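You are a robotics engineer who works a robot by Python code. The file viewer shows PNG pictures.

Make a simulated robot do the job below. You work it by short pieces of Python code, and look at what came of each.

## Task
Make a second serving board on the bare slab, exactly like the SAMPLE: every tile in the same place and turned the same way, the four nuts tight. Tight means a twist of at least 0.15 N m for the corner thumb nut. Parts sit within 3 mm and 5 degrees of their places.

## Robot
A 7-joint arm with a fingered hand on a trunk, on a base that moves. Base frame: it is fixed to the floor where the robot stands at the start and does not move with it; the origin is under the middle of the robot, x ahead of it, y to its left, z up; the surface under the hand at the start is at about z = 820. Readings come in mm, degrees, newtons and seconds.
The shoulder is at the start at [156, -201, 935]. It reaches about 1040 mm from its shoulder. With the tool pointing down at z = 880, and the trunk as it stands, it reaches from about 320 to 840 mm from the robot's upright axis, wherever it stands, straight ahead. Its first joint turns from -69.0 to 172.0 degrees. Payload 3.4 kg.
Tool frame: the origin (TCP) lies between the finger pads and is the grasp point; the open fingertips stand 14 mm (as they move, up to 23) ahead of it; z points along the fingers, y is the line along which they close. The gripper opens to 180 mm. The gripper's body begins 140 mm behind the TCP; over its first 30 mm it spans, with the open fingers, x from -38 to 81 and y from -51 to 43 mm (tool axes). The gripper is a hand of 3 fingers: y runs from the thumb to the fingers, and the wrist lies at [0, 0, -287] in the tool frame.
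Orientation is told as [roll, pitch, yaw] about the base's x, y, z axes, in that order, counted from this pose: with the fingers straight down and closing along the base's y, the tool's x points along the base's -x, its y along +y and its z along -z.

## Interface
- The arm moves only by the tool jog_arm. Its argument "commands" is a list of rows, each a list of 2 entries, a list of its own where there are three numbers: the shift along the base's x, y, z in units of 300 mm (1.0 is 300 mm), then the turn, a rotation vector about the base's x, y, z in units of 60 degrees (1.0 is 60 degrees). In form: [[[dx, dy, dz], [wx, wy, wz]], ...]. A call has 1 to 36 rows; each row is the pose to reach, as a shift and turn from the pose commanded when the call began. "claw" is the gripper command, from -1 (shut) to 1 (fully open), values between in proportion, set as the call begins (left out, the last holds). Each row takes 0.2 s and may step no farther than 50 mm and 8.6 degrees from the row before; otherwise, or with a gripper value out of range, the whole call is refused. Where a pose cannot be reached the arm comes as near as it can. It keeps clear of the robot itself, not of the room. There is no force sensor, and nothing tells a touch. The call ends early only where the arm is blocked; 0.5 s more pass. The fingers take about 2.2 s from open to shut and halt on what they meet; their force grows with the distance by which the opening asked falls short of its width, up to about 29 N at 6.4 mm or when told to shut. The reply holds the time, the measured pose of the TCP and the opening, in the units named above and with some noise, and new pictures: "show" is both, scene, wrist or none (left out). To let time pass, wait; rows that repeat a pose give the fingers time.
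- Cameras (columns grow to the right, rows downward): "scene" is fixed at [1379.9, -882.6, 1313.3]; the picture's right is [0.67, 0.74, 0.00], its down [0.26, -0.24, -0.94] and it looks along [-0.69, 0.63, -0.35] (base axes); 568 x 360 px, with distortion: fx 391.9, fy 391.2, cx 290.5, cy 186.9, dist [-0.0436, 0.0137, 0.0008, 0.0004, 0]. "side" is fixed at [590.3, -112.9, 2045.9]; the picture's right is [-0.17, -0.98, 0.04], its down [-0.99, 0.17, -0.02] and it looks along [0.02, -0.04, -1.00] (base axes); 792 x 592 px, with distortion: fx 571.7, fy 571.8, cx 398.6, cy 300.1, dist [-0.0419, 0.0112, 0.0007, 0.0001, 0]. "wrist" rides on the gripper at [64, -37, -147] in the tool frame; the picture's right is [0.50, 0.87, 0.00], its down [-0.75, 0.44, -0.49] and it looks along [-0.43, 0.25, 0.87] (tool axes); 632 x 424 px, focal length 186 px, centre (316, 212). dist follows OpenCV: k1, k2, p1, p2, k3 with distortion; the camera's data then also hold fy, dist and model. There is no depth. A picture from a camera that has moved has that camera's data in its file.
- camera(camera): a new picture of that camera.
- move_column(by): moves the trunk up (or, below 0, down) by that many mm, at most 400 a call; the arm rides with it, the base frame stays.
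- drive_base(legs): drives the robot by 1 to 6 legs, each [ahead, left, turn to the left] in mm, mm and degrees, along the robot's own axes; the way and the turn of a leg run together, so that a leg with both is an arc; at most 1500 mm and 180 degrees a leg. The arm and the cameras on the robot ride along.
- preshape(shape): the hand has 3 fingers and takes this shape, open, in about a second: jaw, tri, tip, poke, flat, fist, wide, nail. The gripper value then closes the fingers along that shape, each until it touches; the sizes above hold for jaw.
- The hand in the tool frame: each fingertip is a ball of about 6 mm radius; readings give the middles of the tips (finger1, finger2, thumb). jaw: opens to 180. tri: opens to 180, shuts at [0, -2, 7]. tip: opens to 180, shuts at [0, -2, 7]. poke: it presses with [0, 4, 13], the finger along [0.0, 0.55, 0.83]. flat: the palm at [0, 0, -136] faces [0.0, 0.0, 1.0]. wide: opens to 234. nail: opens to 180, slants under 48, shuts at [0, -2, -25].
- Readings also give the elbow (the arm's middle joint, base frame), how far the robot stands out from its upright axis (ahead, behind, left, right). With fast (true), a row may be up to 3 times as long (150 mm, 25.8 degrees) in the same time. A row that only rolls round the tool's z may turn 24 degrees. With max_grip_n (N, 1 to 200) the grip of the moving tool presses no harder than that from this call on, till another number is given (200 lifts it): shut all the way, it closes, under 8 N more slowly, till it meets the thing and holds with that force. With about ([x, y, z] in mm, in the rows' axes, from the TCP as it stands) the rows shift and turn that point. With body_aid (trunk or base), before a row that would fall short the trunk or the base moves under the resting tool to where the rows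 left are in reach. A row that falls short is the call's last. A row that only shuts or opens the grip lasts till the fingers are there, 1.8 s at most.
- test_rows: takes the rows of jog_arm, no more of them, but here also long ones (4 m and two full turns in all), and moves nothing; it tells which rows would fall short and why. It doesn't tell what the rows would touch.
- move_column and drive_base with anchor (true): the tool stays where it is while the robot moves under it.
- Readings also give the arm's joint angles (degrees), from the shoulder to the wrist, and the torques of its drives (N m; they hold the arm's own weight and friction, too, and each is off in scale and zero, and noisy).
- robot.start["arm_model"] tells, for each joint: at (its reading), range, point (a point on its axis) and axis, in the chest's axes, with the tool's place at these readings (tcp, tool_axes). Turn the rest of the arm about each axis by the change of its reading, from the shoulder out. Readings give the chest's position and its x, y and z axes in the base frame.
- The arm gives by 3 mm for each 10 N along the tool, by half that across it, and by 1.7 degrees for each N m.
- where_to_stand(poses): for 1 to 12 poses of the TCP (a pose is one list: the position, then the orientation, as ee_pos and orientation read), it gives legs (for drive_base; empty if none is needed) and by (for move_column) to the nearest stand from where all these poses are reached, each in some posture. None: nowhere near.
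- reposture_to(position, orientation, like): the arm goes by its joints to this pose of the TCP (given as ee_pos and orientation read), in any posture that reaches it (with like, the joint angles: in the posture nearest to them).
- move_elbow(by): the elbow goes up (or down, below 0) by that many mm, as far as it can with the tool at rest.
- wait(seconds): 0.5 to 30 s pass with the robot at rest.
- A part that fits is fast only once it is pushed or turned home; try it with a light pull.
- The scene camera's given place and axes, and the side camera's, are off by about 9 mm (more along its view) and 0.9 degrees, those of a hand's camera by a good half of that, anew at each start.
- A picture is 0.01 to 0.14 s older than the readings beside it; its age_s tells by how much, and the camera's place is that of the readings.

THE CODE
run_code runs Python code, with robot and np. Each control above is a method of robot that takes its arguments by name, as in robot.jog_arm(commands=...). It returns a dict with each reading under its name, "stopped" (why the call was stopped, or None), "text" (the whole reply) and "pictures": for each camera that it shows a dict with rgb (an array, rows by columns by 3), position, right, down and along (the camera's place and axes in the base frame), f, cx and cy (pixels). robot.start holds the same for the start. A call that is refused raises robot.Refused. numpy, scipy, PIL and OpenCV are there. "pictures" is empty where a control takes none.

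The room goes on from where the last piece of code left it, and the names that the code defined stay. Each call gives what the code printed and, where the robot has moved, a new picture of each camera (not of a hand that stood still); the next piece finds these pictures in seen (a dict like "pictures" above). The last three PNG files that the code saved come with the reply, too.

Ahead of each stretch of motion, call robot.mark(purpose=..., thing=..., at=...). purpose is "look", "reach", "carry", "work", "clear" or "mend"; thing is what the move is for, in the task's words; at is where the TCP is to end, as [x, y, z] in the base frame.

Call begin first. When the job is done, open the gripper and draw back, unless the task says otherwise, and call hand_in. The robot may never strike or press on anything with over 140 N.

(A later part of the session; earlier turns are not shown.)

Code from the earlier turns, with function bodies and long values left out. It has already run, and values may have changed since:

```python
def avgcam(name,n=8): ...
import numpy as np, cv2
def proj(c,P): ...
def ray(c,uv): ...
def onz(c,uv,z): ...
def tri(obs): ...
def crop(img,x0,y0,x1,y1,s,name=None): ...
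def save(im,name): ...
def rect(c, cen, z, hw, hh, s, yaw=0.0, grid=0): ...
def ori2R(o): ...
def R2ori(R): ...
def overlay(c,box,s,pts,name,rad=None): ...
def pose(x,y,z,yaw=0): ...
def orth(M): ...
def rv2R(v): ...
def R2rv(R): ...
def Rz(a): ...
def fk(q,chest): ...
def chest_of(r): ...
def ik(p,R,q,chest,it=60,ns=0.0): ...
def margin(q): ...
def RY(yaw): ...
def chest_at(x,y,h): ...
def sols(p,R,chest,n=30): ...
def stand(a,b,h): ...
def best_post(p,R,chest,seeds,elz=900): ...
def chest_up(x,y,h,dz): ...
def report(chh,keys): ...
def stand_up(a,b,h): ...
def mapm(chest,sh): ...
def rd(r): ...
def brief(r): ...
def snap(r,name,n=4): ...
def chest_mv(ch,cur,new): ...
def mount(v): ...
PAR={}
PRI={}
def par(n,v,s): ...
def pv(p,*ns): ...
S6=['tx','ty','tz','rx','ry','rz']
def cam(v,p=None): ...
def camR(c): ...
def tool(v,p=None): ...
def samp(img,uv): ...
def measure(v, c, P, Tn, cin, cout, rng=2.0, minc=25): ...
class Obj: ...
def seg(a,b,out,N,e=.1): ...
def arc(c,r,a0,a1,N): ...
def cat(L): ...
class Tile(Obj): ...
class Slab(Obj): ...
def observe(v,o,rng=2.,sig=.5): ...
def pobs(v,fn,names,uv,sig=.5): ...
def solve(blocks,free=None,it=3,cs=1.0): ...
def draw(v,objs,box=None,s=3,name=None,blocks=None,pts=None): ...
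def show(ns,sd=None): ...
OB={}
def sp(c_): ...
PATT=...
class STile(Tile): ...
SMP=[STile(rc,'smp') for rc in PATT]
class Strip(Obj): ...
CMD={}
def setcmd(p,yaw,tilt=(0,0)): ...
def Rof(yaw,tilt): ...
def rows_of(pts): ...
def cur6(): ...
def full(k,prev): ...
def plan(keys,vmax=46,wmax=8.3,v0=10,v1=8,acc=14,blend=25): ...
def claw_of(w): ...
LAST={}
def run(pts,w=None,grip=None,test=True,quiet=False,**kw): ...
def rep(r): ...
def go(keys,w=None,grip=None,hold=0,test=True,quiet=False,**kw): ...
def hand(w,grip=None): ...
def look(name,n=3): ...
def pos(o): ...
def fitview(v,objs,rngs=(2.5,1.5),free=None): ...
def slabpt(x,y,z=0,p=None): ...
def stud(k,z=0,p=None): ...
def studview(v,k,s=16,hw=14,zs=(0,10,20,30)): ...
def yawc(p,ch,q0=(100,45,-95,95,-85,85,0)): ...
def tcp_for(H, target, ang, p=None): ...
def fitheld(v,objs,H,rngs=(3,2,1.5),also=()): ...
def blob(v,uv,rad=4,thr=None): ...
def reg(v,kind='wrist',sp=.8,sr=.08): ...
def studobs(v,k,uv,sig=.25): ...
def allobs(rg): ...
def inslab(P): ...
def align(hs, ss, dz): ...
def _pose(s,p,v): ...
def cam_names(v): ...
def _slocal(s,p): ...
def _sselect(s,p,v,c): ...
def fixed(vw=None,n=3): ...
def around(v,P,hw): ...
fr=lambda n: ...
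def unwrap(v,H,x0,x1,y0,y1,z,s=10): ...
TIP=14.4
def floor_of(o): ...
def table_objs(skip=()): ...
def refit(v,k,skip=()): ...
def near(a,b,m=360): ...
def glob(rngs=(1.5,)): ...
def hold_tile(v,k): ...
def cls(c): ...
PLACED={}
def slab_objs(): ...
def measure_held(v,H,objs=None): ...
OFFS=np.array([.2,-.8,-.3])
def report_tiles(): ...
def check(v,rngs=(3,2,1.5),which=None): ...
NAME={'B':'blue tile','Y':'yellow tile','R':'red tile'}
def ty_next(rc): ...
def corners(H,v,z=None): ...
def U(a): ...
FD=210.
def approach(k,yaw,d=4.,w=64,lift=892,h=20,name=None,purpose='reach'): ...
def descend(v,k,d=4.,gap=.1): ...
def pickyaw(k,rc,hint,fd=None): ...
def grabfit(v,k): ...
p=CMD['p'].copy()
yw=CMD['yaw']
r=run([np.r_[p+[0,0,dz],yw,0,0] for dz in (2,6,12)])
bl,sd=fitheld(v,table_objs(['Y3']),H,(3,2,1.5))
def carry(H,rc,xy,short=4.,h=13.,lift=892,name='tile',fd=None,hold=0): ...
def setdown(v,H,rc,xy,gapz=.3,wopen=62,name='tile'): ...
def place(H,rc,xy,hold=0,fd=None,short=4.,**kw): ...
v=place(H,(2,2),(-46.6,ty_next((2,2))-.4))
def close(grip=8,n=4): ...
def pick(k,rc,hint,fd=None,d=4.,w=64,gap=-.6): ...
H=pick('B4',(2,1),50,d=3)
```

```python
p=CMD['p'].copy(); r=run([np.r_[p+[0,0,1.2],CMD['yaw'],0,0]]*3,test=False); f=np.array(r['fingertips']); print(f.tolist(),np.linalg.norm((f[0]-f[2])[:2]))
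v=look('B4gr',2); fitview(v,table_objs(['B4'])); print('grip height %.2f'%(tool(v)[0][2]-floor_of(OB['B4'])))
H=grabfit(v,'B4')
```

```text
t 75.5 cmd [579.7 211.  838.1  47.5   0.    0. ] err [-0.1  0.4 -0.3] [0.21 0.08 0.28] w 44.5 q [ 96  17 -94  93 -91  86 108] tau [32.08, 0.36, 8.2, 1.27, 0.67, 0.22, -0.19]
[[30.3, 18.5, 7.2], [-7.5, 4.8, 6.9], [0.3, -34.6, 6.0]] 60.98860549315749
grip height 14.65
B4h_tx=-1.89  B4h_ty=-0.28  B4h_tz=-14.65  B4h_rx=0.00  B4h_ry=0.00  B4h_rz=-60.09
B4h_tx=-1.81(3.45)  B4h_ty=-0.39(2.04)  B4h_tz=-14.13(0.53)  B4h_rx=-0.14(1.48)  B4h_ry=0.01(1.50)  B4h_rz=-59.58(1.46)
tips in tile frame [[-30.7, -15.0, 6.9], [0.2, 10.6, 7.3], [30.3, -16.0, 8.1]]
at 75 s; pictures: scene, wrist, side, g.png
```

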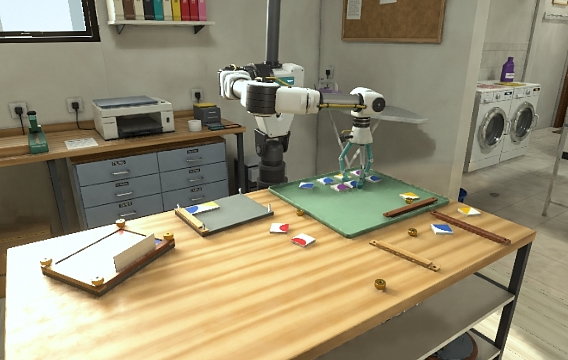

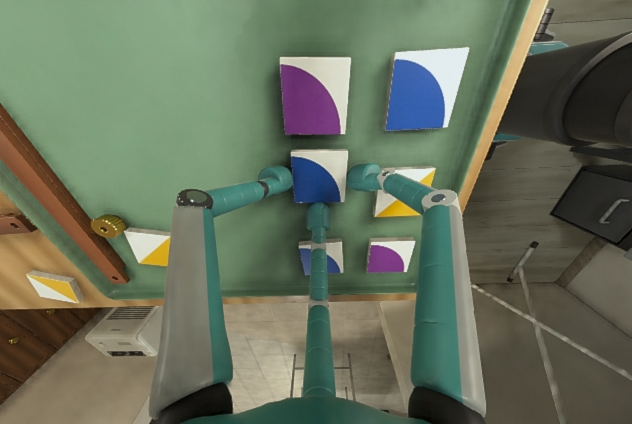

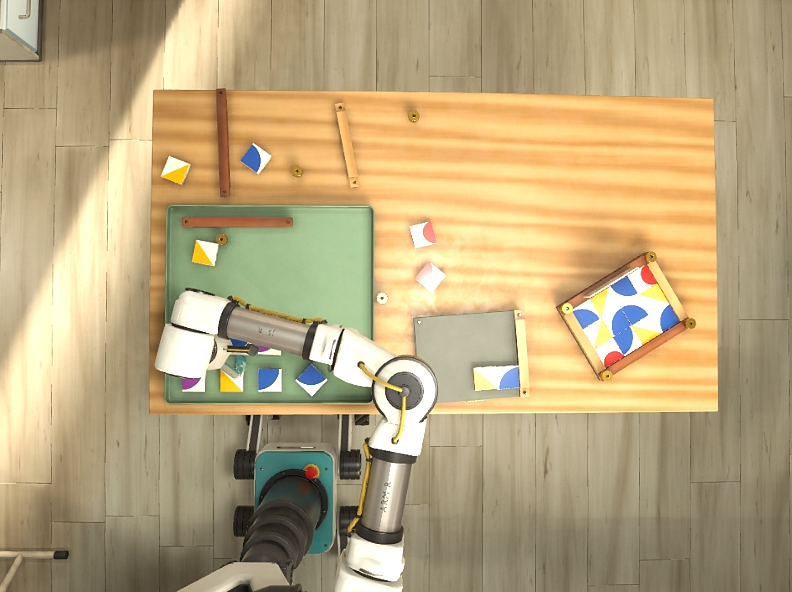

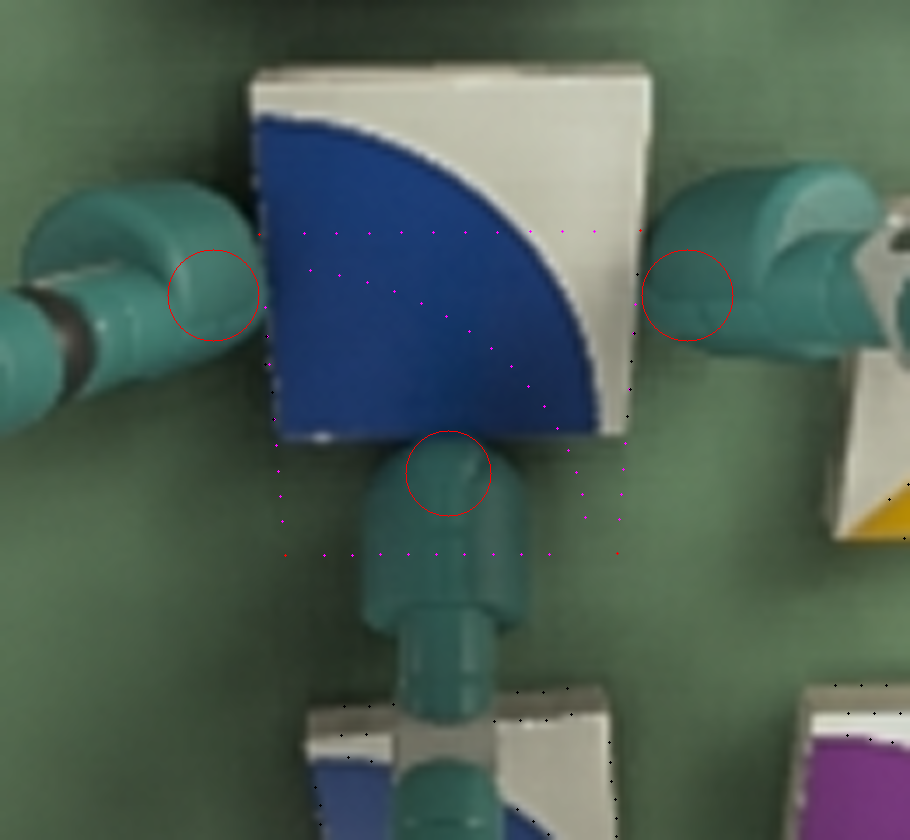

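```python
r=run([cur6()]*4,test=False); f=np.array(r['fingertips']); print(f.tolist(),np.linalg.norm((f[0]-f[2])[:2]))
v=look('B4gr',2); fitview(v,table_objs(['B4'])); print('grip height %.2f'%(tool(v)[0][2]-floor_of(OB['B4'])))
def grabfit(v,k):
    H=hold_tile(v,k); f=np.array(v['r']['fingertips'])
    u=np.array([.866,-.5]); dd=29.3+f[1,:2]@u           # tile centre along the free direction (tool axes)
    PAR[H.n+'_tx']=-dd*u[0]; PAR[H.n+'_ty']=dd*u[1]
    for s in('tx','ty'): PRI[H.n+'_'+s]=(PAR[H.n+'_'+s],4)
    for s,val,sg in(('tz',PAR[H.n+'_tz']+.2,.6),('rx',0,1.5),('ry',0,1.5)): PRI[H.n+'_'+s]=(val,sg)
    bl,sd=fitheld(v,table_objs([k]),H,(4,3,2,1.5)); show([H.n+'_'+s for s in S6],sd)
    tp,tR=tool(v); tips=f@tR.T+tp; o,R=H.pose(PAR,v)
    print('tips in tile frame',((tips-o)@R).round(1).tolist())
    save(draw(v,[H],(255,125,385,255),6,None,bl,pts=corners(H,v)),'g.png'); return H
H=grabfit(v,'B4')
```

```text
t 76.4 cmd [579.7 211.  838.1  47.5   0.    0. ] err [-1.  -0.6  0. ] [0.21 0.08 0.28] w 39.2 q [ 96  17 -94  93 -91  86 108] tau [32.6, -0.51, 8.63, 1.71, 0.81, 0.05, -0.19]
[[27.6, 16.2, 7.1], [-1.3, 0.9, 6.3], [-0.4, -30.8, 6.8]] 54.70831746635972
grip height 14.34
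B4h_tx=-24.08(0.22)  B4h_ty=-12.71(0.22)  B4h_tz=-13.62(0.49)  B4h_rx=1.25(1.02)  B4h_ry=-0.37(1.29)  B4h_rz=-59.93(0.47)
tips in tile frame [[-26.7, 11.6, 6.4], [1.0, 28.9, 6.7], [28.0, 12.3, 6.4]]
at 76 s; pictures: scene, wrist, side, g.png
```

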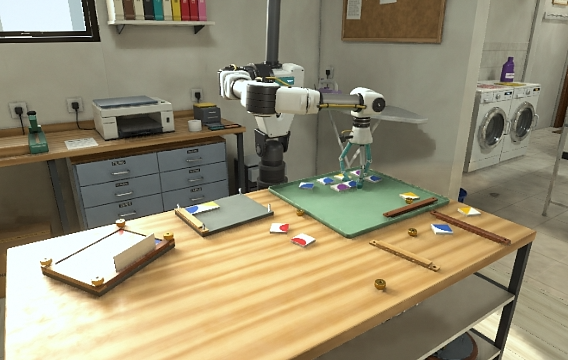

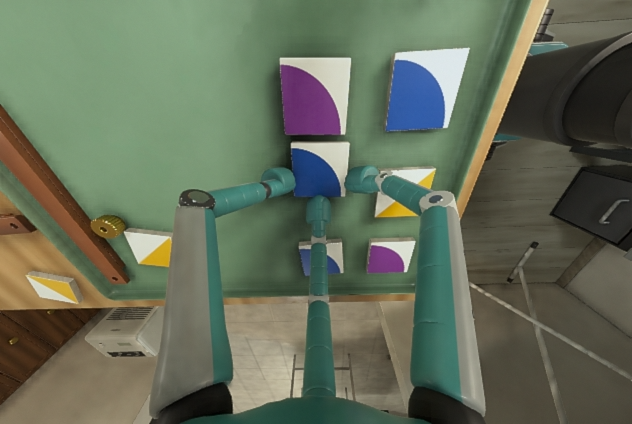

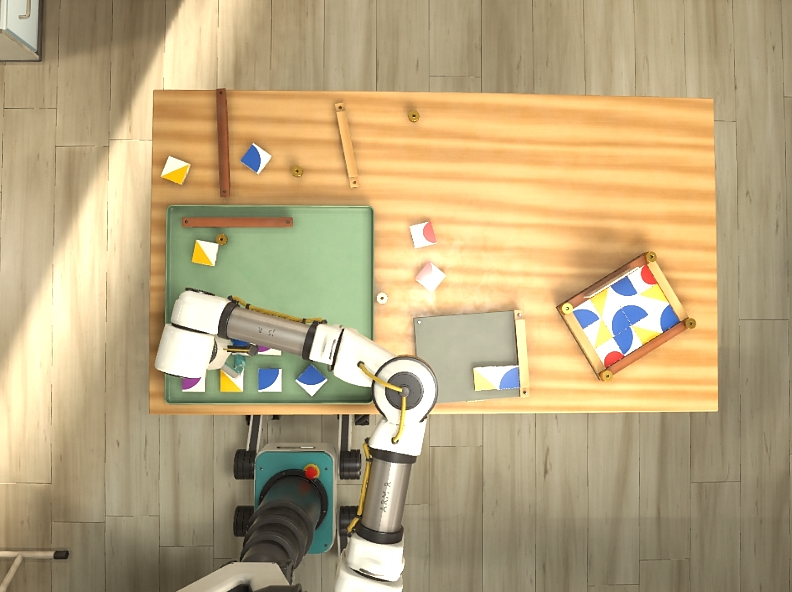

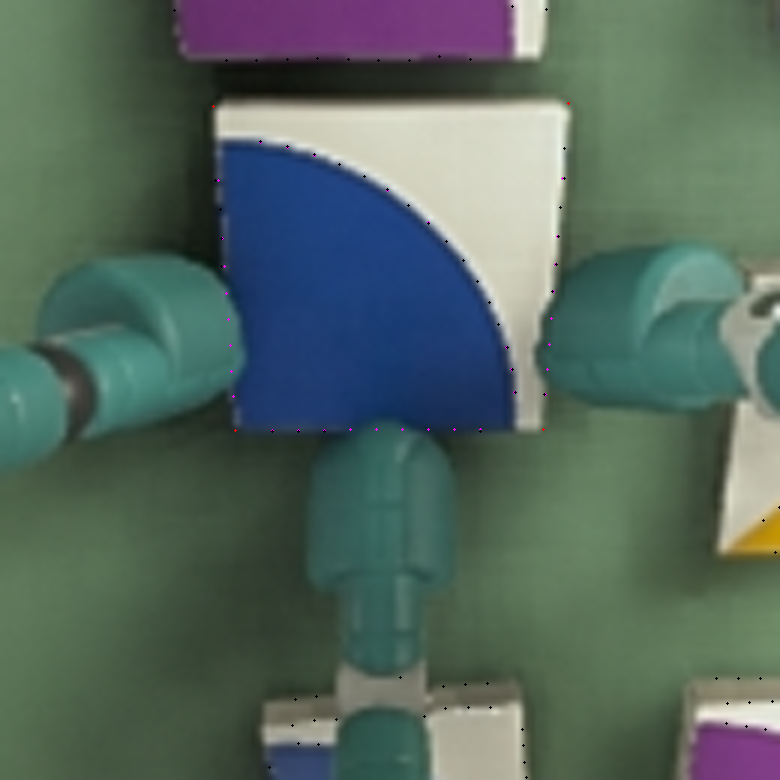

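```python
del OB['B4']
PRI[H.n+'_rx']=(0,2.5);PRI[H.n+'_ry']=(0,2.5); PRI[H.n+'_tz']=(-14.1,.8)
rc=(2,1); xy=(-46.6,-72.5+2*47.9-.3)
v=carry(H,rc,xy,name='blue tile'); bl=measure_held(v,H)
draw(v,[H]+slab_objs(),(200,30,440,250),5,'h.png',bl,pts=corners(H,v));
```

```text
t 80.2 cmd [ 422.4 -225.4  860.1   54.4    0.     0. ] err [-2.   0.7 -1.3] [-0.08  0.06  0.11] w 39.1 q [ 94  86 -91 115 -91  88  54] tau [13.75, 0.05, 7.98, 1.77, 0.66, 0.0, -0.17]
[[27.6, 16.2, 7.1], [-1.3, 0.9, 6.3], [-0.4, -30.8, 6.8]]
B4h_tx=-23.94(0.26)  B4h_ty=-13.07(0.27)  B4h_tz=-13.54(0.58)  B4h_rx=3.01(1.27)  B4h_ry=-1.13(2.03)  B4h_rz=-60.18(0.71)
tool-cmd [-1.15  1.15 -2.17] sd [np.float64(0.11), np.float64(0.09), np.float64(0.16)]
in slab [-47.77  28.71  11.29] ang -0.32
at 80 s; pictures: scene, wrist, side, h.png
```

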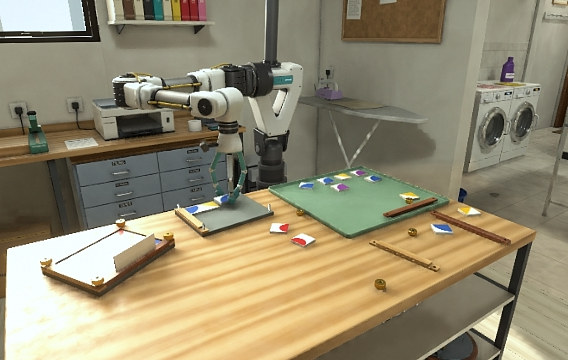

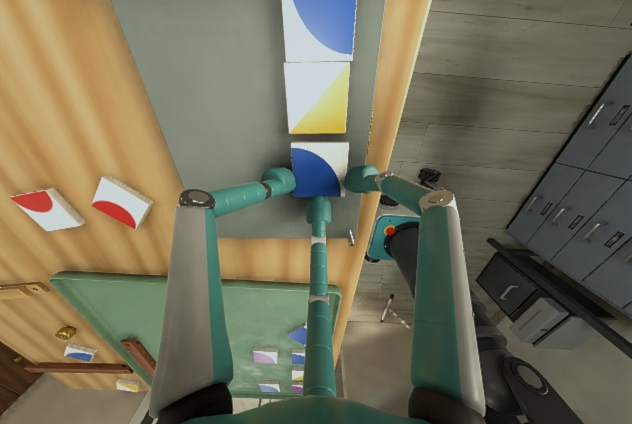

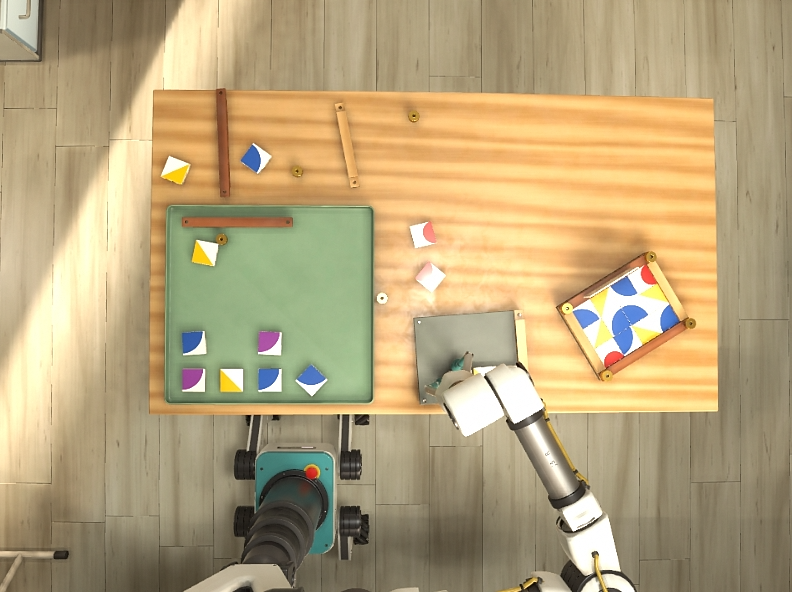

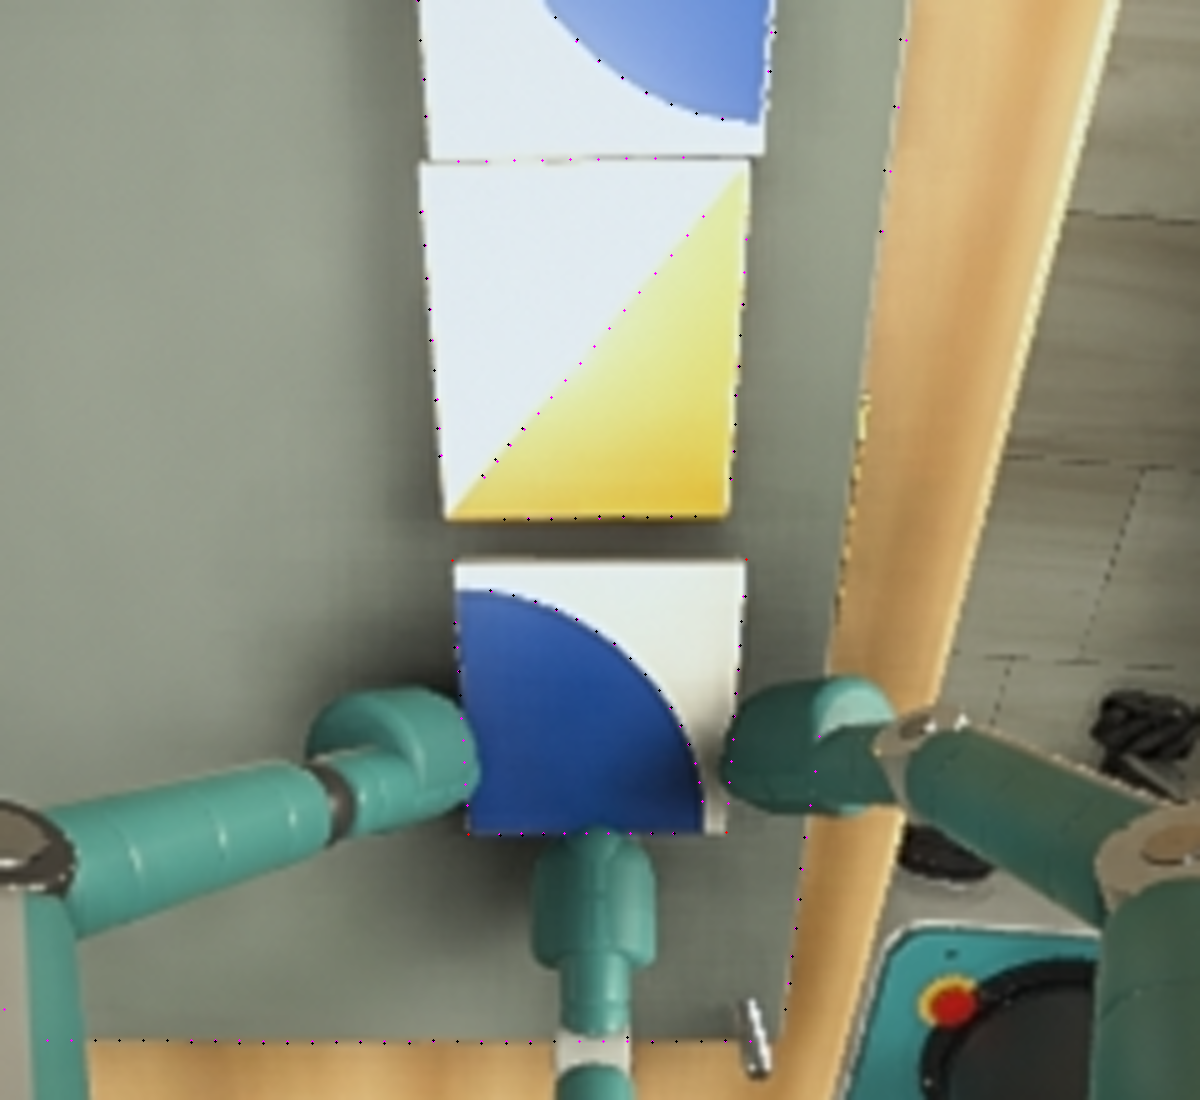

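```python
def slab_objs(): return [OB['slab'],OB['Lr']]+list(PLACED.values())
def refs(): return slab_objs()+SMP+[o for k,o in OB.items() if k[0] in 'BYRP']
def measure_held(v,H):
    ns=tuple(o.n+'_' for o in PLACED.values())
    for n in ns:
        for s in('x','y','a'): PRI[n+s]=(PAR[n+s],.5)
    bl,sd=fitview(v,refs()+[H],(3,2,1.5),free=lambda n:n.startswith(ns+(H.n+'_',))); show([H.n+'_'+s for s in S6],sd)
    tp,tR=tool(v); print('tool-cmd',(tp-v['cmd'][:3]).round(2),'read',(v['_pt']-v['cmd'][:3]).round(2))
    o,R=H.pose(PAR,v); print('in slab',inslab(o).round(2),'ang %.2f'%(np.degrees(np.arctan2(R[1,0],R[0,0]))-PAR['slab_a'])); report_tiles()
    return bl
def check(v,rngs=(3,2,1.5),which=None,sig=2.):
    ns=tuple(o.n+'_' for rc,o in PLACED.items() if which is None or rc in which)
    for n in ns:
        for s in('x','y','a'): PRI[n+s]=(PAR[n+s],sig)
    bl,sd=fitview(v,refs(),rngs,free=lambda n:n.startswith(ns)); tp,tR=tool(v)
    print('tool-cmd',(tp-v['cmd'][:3]).round(2),'height %.2f'%(inslab(tp)[2])); report_tiles(); return bl
bl=measure_held(v,H)
v=setdown(v,H,rc,(-46.6,22.7),name='blue tile'); bl=check(v)
draw(v,slab_objs(),(200,0,440,250),5,'p.png',bl);
```

```text
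B4h_tx=-23.94(0.26)  B4h_ty=-13.07(0.27)  B4h_tz=-13.55(0.59)  B4h_rx=3.04(1.27)  B4h_ry=-1.12(2.02)  B4h_rz=-60.17(0.71)
tool-cmd [-1.39  0.36 -1.16] read [-1.43  0.16 -1.83]
in slab [-47.97  27.92  12.25] ang -0.35
(2, 3) [-47.73 -72.76] 0.43 | (2, 2) [-45.97 -25.33] 0.20 | 
shift [ 1.21 -5.22  0.  ] dz -11.06 turn 0.35
t 81.6 cmd [ 423.1 -230.7  849.    54.7    0.     0. ] err [-0.5 -0.4  0.2] [0.06 0.08 0.05] w 39.1 q [ 93  86 -91 114 -92  87  53] tau [13.43, 1.21, 8.07, 1.6, 0.86, 0.04, -0.25]
t 83.2 cmd [ 423.1 -230.7  849.    54.7    0.     0. ] err [-0.5 -0.3  0.4] [-0.08  0.06  0.15] w 62.8 q [ 93  86 -91 114 -92  87  53] tau [14.29, 1.18, 7.86, 1.79, 0.81, 0.06, -0.23]
[[33.2, 18.1, 7.0], [-31.8, 18.4, 6.9], [0.5, -37.1, 6.6]]
tool-cmd [ 0.05  0.07 -0.48] height 15.39
(2, 3) [-47.67 -72.98] 0.36 | (2, 2) [-45.91 -25.21] -0.12 | (2, 1) [-45.51  22.6 ] -0.15 |
at 83 s; pictures: scene, wrist, side, p.png
```

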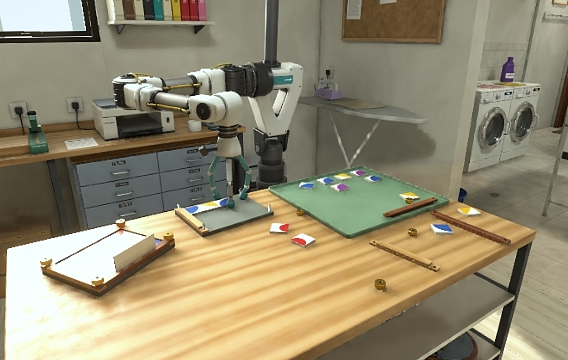

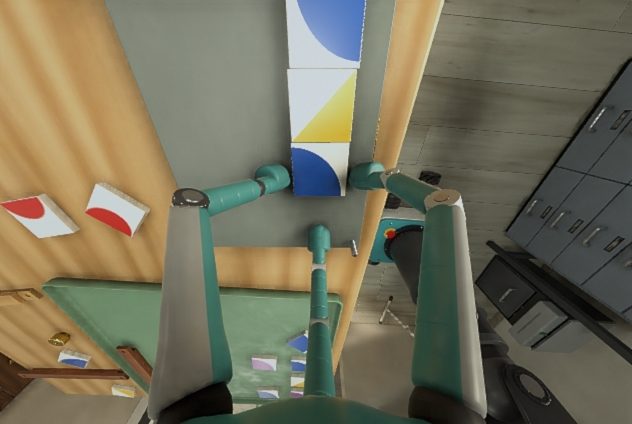

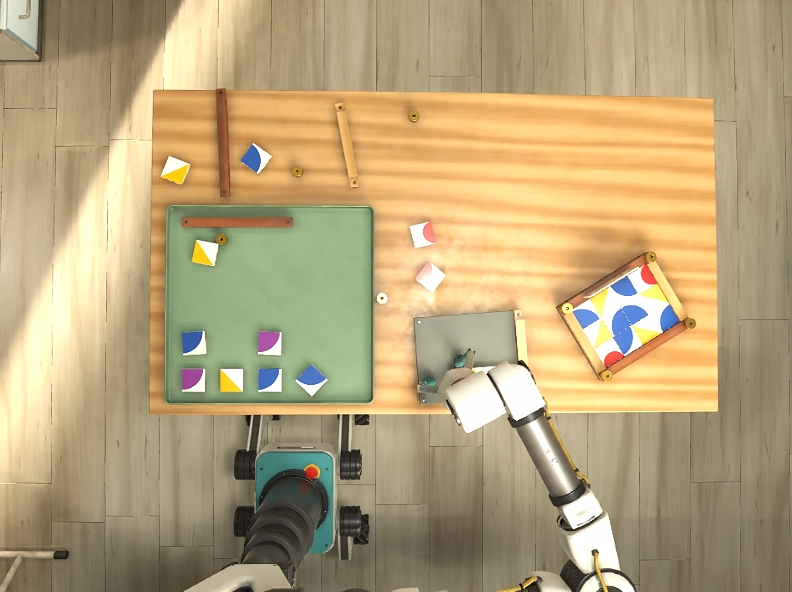

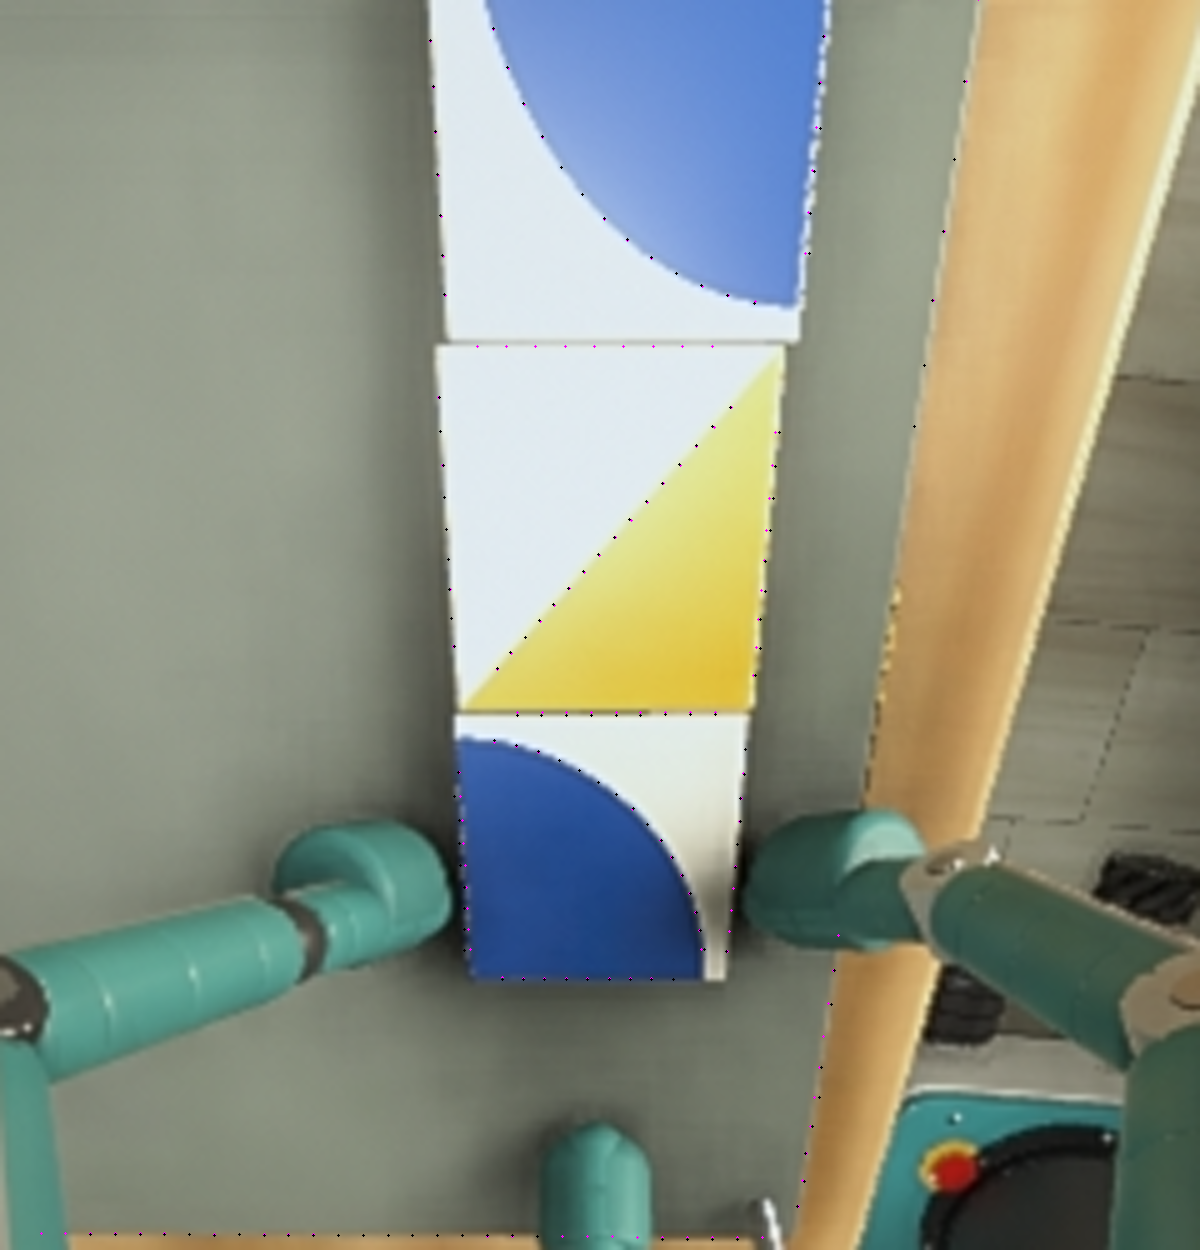

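```python
OFFS=np.array([0,.2,-.3]); WGT=.25
def descend(v,k,d=4.,gap=.1):
    o=OB[k]; tp,tR=tool(v); ya=near(R2ori(tR)[2],CMD['yaw']); yaw=near(PAR[o.n+'_a']-FD,ya,90)
    tg=pos(o)-U(yaw+FD)*d+[0,0,TIP+gap]
    c=tg-(tp-CMD['p'])*WGT; yw=yaw-(ya-CMD['yaw'])*.7
    z0=CMD['p'][2]; dz=z0-c[2]
    return run([np.r_[c[0],c[1],z0-dz*f,yw,0,0] for f in (.15,.45,.72,.9,1)])
def setdown(v,H,rc,xy,gapz=.2,wopen=62,name='tile'):
    o,R=H.pose(PAR,v); sa=PAR['slab_a']; da=(PATT[rc][1]+sa-np.degrees(np.arctan2(R[1,0],R[0,0]))+180)%360-180
    tp,tR=tool(v); off=Rz(da)@(o-tp)
    tg=slabpt(xy[0],xy[1],0)-off; tg[2]=slabpt(0,0)[2]+max(TIP,min(-PAR[H.n+'_tz'],15.2)-.2)+gapz
    c=tg-OFFS*(1-WGT)-(tp-CMD['p'])*WGT
    p=CMD['p'].copy(); D=c-p; dz=D[2]; D[2]=0; fw=U(CMD['yaw']+FD); sl=max(D@fw,0)*fw; lat=D-sl
    yw=CMD['yaw']+da; print('shift',(D@Rz(sa)).round(2),'dz %.2f turn %.2f'%(dz,da))
    run([np.r_[p+lat+sl*a+[0,0,dz*b],yw,0,0] for a,b in((0,.3),(0,.68),(.2,.93),(.6,1),(1,1))])
    robot.mark(purpose='clear',thing=name,at=[float(CMD['p'][0]),float(CMD['p'][1]),890.])
    hand(wopen)
    n='T%d%d'%rc; P=slabpt(*xy); PLACED[rc]=Tile(n,PATT[rc][0],P[0],P[1],sa+PATT[rc][1],['zt','sh'],sig=1)
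    return look(n)
def pinch(r): f=np.array(r['fingertips']); return np.linalg.norm((f[0]-f[2])[:2]),np.linalg.norm(f[1,:2])
k='R1'; yaw=pickyaw(k,(2,0),155); print(yaw)
v=approach(k,yaw,d=2,name='red tile'); refit(v,k)
descend(v,k,d=2,gap=.2)
r=run([cur6()]*4,42,8,test=False); print(r['fingertips'],pinch(r))
v=look(k+'gr',2); fitview(v,table_objs([k])); print('grip height %.2f'%(tool(v)[0][2]-floor_of(OB[k])))
H=grabfit(v,k)
```

```text
154.69010823713324
t 87.2 cmd [ 736.3 -228.1  854.4  154.7    0.     0. ] err [-0.  -1.1 -1.4] [-0.23  0.22  0.21] w 64.4 q [ 95  40 -91  49 -90  88 -66] tau [35.39, -0.03, 6.99, 1.34, 0.73, -0.03, -0.18]
tool-cmd [-1.18 -0.27 -0.54] yaw 0.17 moved [-0.72  0.63  0.02] sd z 0.20 n 44
t 88.6 cmd [ 735.9 -227.4  834.7  154.6    0.     0. ] err [ 0.3  0.3 -1. ] [-0.23  0.22  0.21] w 64.4 q [ 93  40 -91  49 -90  87 -65] tau [35.15, 0.57, 6.4, 1.58, 0.75, -0.05, -0.18]
t 89.9 cmd [ 735.9 -227.4  834.7  154.6    0.     0. ] err [ 0.2  0.3 -1.1] [-0.23  0.22  0.21] w 51.8 q [ 93  40 -91  49 -90  87 -65] tau [36.62, 0.25, 6.6, 1.38, 0.83, 0.0, -0.2]
[[26.7, 17.4, 7.7], [-22.9, 13.8, 6.3], [-0.5, -31.7, 6.6]] (np.float64(56.13065116315683), np.float64(26.736678926149374))
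grip height 13.96
R1h_tx=-0.74(0.27)  R1h_ty=-1.02(0.23)  R1h_tz=-14.49(0.52)  R1h_rx=-0.08(0.76)  R1h_ry=-0.62(1.16)  R1h_rz=118.49(0.51)
tips in tile frame [[28.6, 14.0, 6.5], [1.8, -27.9, 8.1], [-27.5, 13.5, 8.2]]
at 90 s; pictures: scene, wrist, side, g.png
```

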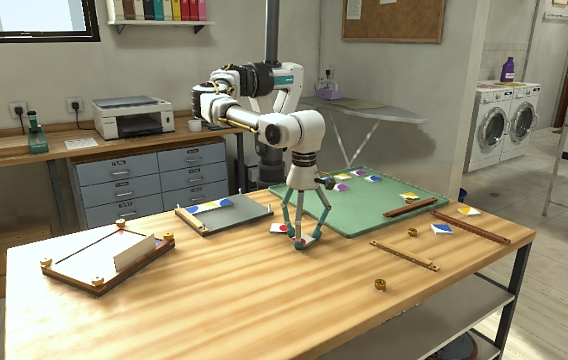

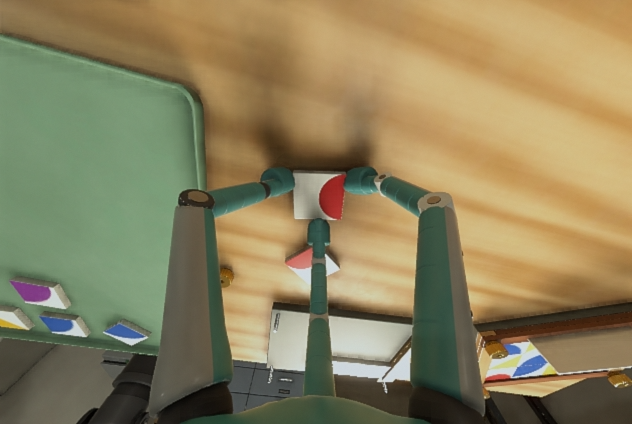

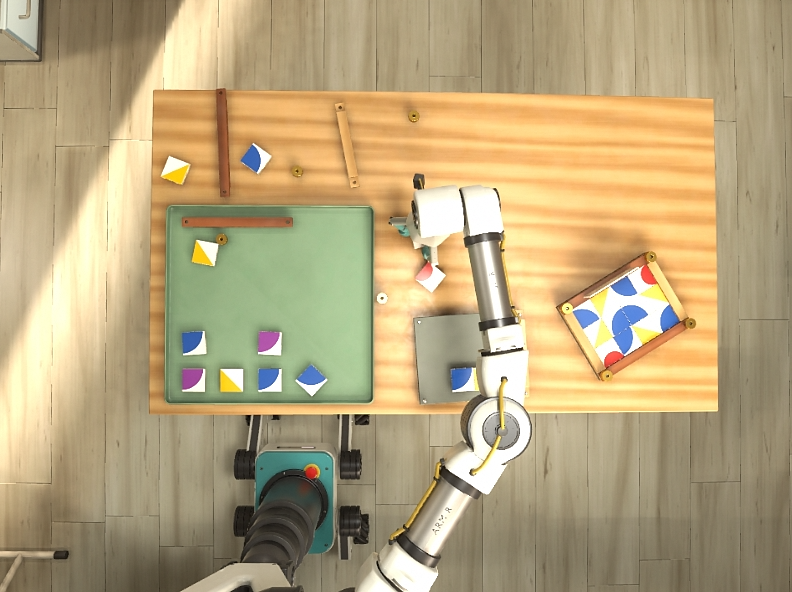

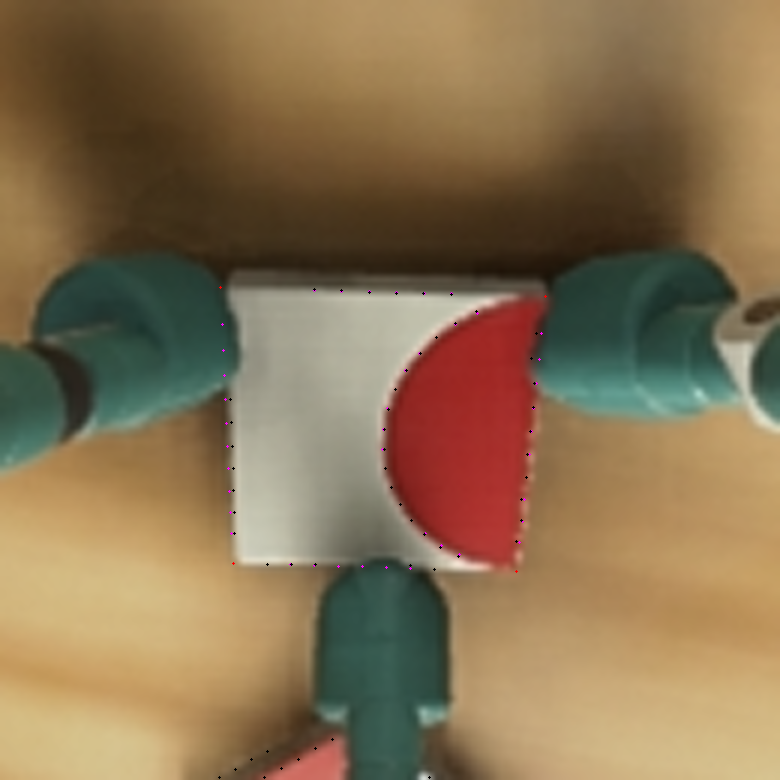

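```python
del OB['R1']
v=place(H,(2,0),(-46.5,ty_next((2,0))-.8))
```

```text
t 94.2 cmd [ 423.1 -205.8  861.    56.     0.     0. ] err [-0.9  0.1  0. ] [0.06 0.44 0.22] w 49.5 q [ 94  84 -90 117 -91  89  56] tau [13.94, 1.36, 7.57, 1.61, 0.73, -0.02, -0.2]
[[27.5, 16.4, 6.6], [-18.9, 11.2, 6.0], [-0.5, -31.7, 6.6]]
R1h_tx=-3.71(0.32)  R1h_ty=-1.98(0.25)  R1h_tz=-14.53(0.55)  R1h_rx=2.74(0.99)  R1h_ry=0.50(1.22)  R1h_rz=116.86(0.70)
tool-cmd [-0.94 -0.65  0.23] read [-0.29 -0.07  0.27]
in slab [-48.03  69.65  13.49] ang 178.44
(2, 3) [-47.77 -73.33] 0.37 | (2, 2) [-46.08 -25.1 ] 0.17 | (2, 1) [-45.68  22.32] -0.14 | 
shift [ 0.77 -0.7   0.  ] dz -13.02 turn 1.56
t 95.4 cmd [ 423.8 -206.6  847.9   57.5    0.     0. ] err [-0.3  0.7  4.1] [-0.25 -0.2   0.07] w 50.3 q [ 93  84 -90 117 -92  88  55] tau [8.47, 0.59, 4.75, 1.18, -0.05, -0.43, -0.26]
t 97.1 cmd [ 423.8 -206.6  847.9   57.5    0.     0. ] err [-0.8 -0.1 -0.3] [-0.17  0.11  0.17] w 59.9 q [ 93  84 -90 117 -92  87  55] tau [14.94, 0.65, 7.29, 2.23, 0.6, -0.16, -0.18]
[[32.9, 19.1, 7.1], [-23.9, 15.0, 4.8], [0.3, -36.1, 7.0]]
tool-cmd [-0.67 -0.06  0.24] height 15.01
(2, 3) [-47.77 -73.33] 0.37 | (2, 2) [-46.22 -25.02] 0.84 | (2, 1) [-45.75  22.34] -0.07 | (2, 0) [-46.82  72.83] 0.24 |
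at 97 s; pictures: scene, wrist, side, h.png, p.png
```

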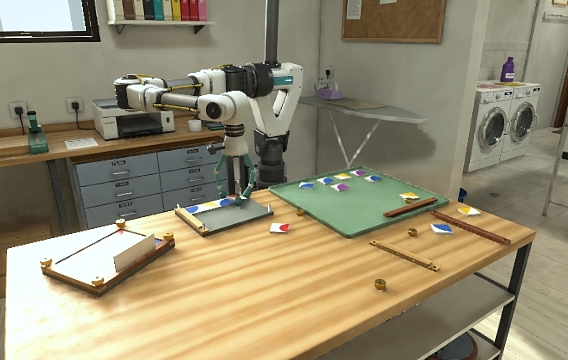

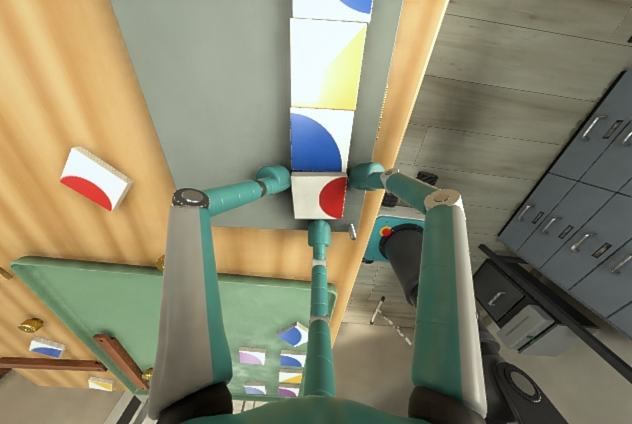

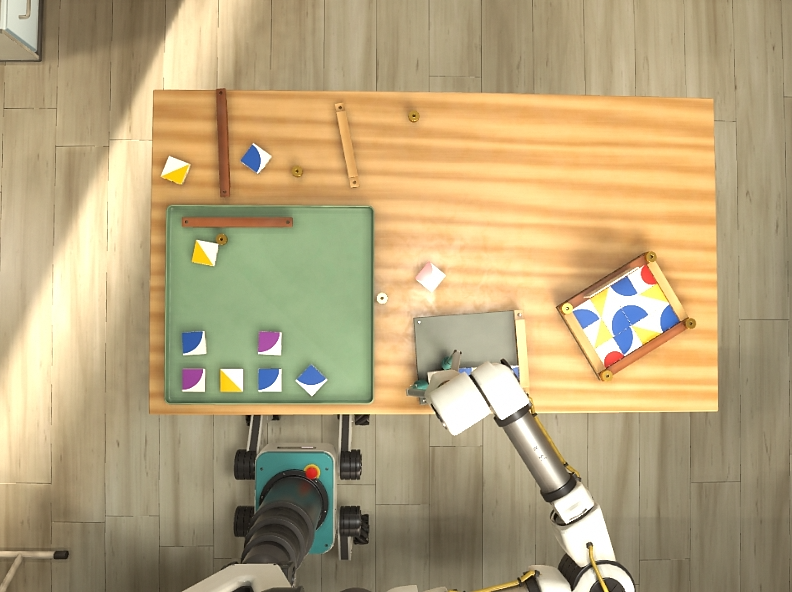

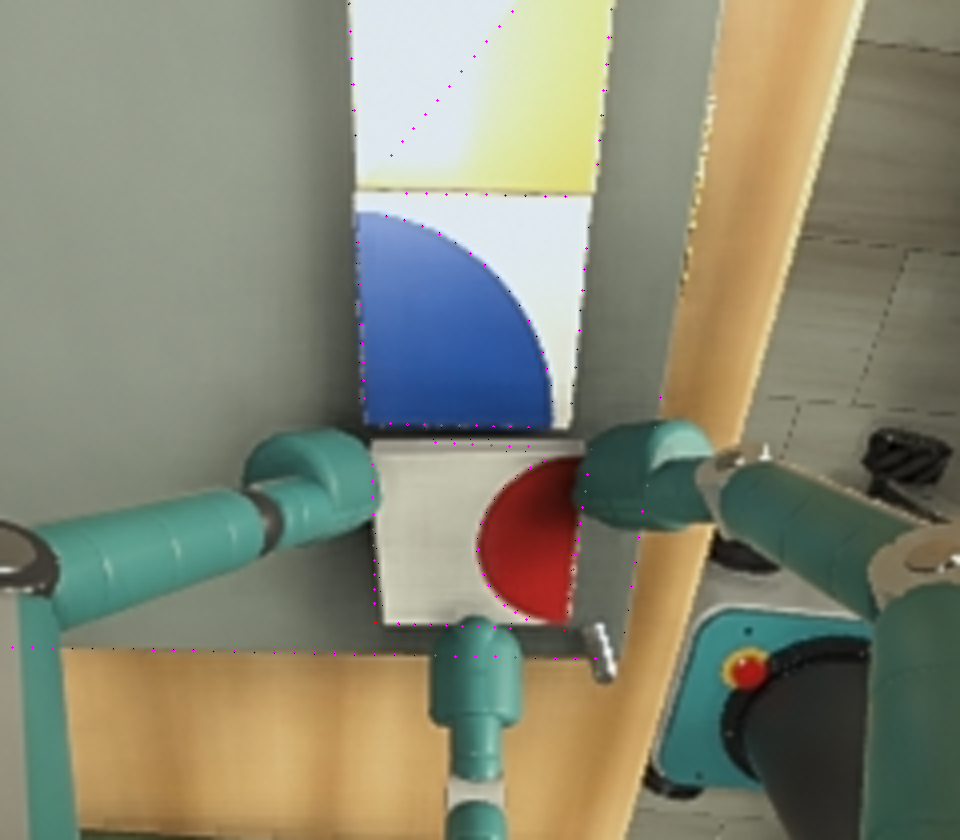

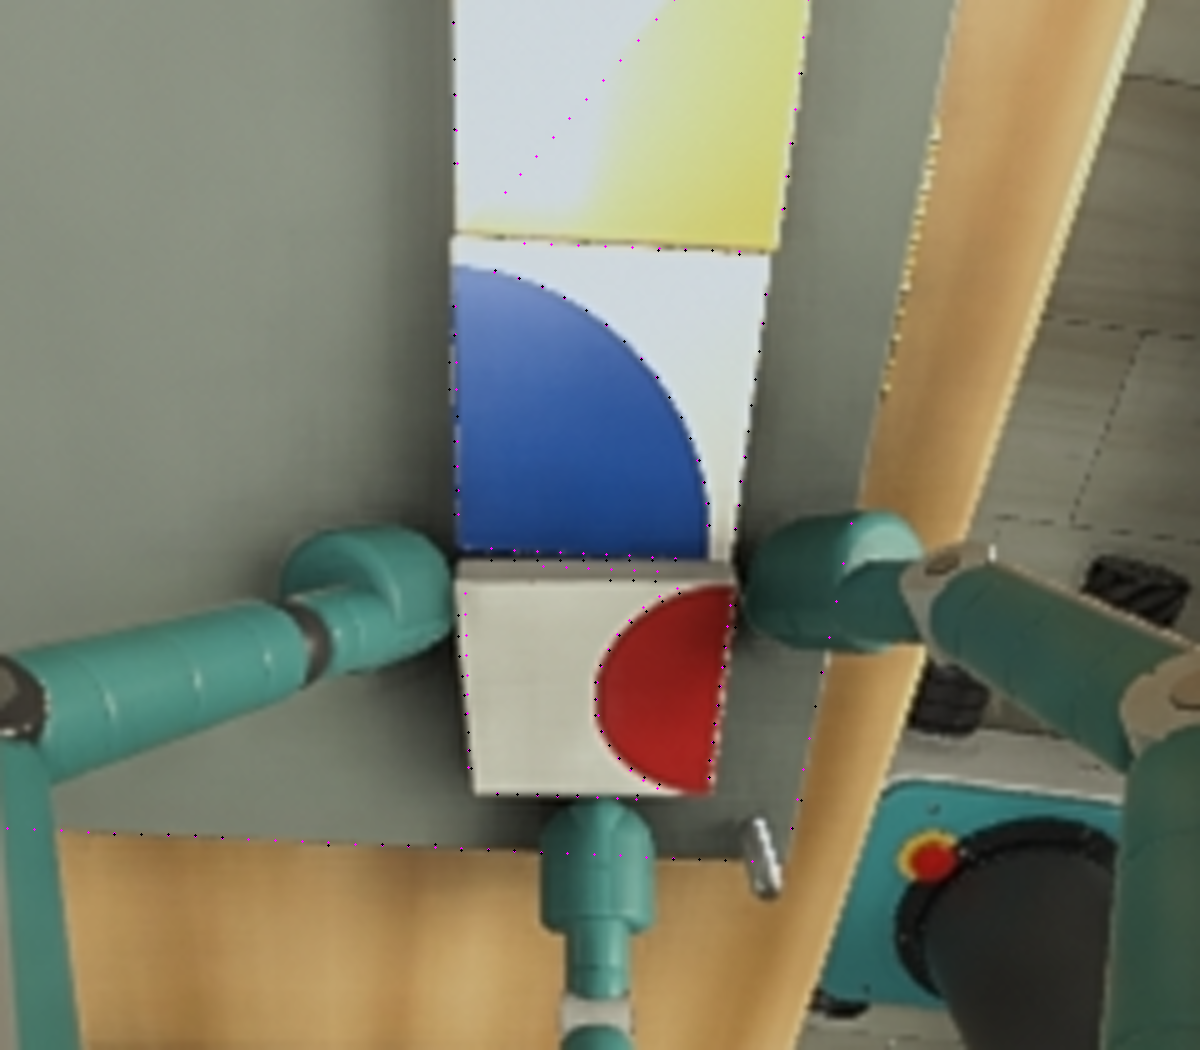

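```python
o20=PLACED.pop((2,0))
for s,val,sg in(('tx',0,4),('ty',0,4),('tz',-11.5,1.),('rx',8,4),('ry',0,1.5)): PAR[H.n+'_'+s]=val; PRI[H.n+'_'+s]=(val,sg)
PAR[H.n+'_tx']=-3;PAR[H.n+'_ty']=-1.7
bl=measure_held(v,H); print(inslab(corners(H,v,0)).round(1))
tp,tR=tool(v); print(inslab(np.array(v['r']['fingertips'])@tR.T+tp).round(1))
draw(v,[H],(270,140,370,245),10,'a.png',bl,pts=np.r_[corners(H,v),corners(H,v,0)])
s1,c1=fixed(v); draw(c1,[],(195,185,265,220),16,'b.png');
```

```text
R1h_tx=-1.72(0.27)  R1h_ty=-1.49(0.20)  R1h_tz=-11.83(0.59)  R1h_rx=7.63(0.61)  R1h_ry=0.49(1.00)  R1h_rz=119.20(0.42)
tool-cmd [-0.67 -0.05  0.24] read [-0.76 -0.28 -0.67]
in slab [-46.39  71.54   3.18] ang 182.34
(2, 3) [-47.77 -73.33] 0.37 | (2, 2) [-46.24 -25.08] 0.90 | (2, 1) [-45.74  22.35] -0.07 | 
[[-69.4  46.9   6.3]
 [-21.5  48.8   6.6]
 [-23.4  96.2   0.1]
 [-71.3  94.3  -0.2]]
[[-78.9  53.1   8. ]
 [-49.5 101.9  10.1]
 [-14.9  57.2   8. ]]
at 97 s; pictures: a.png, b.png
```

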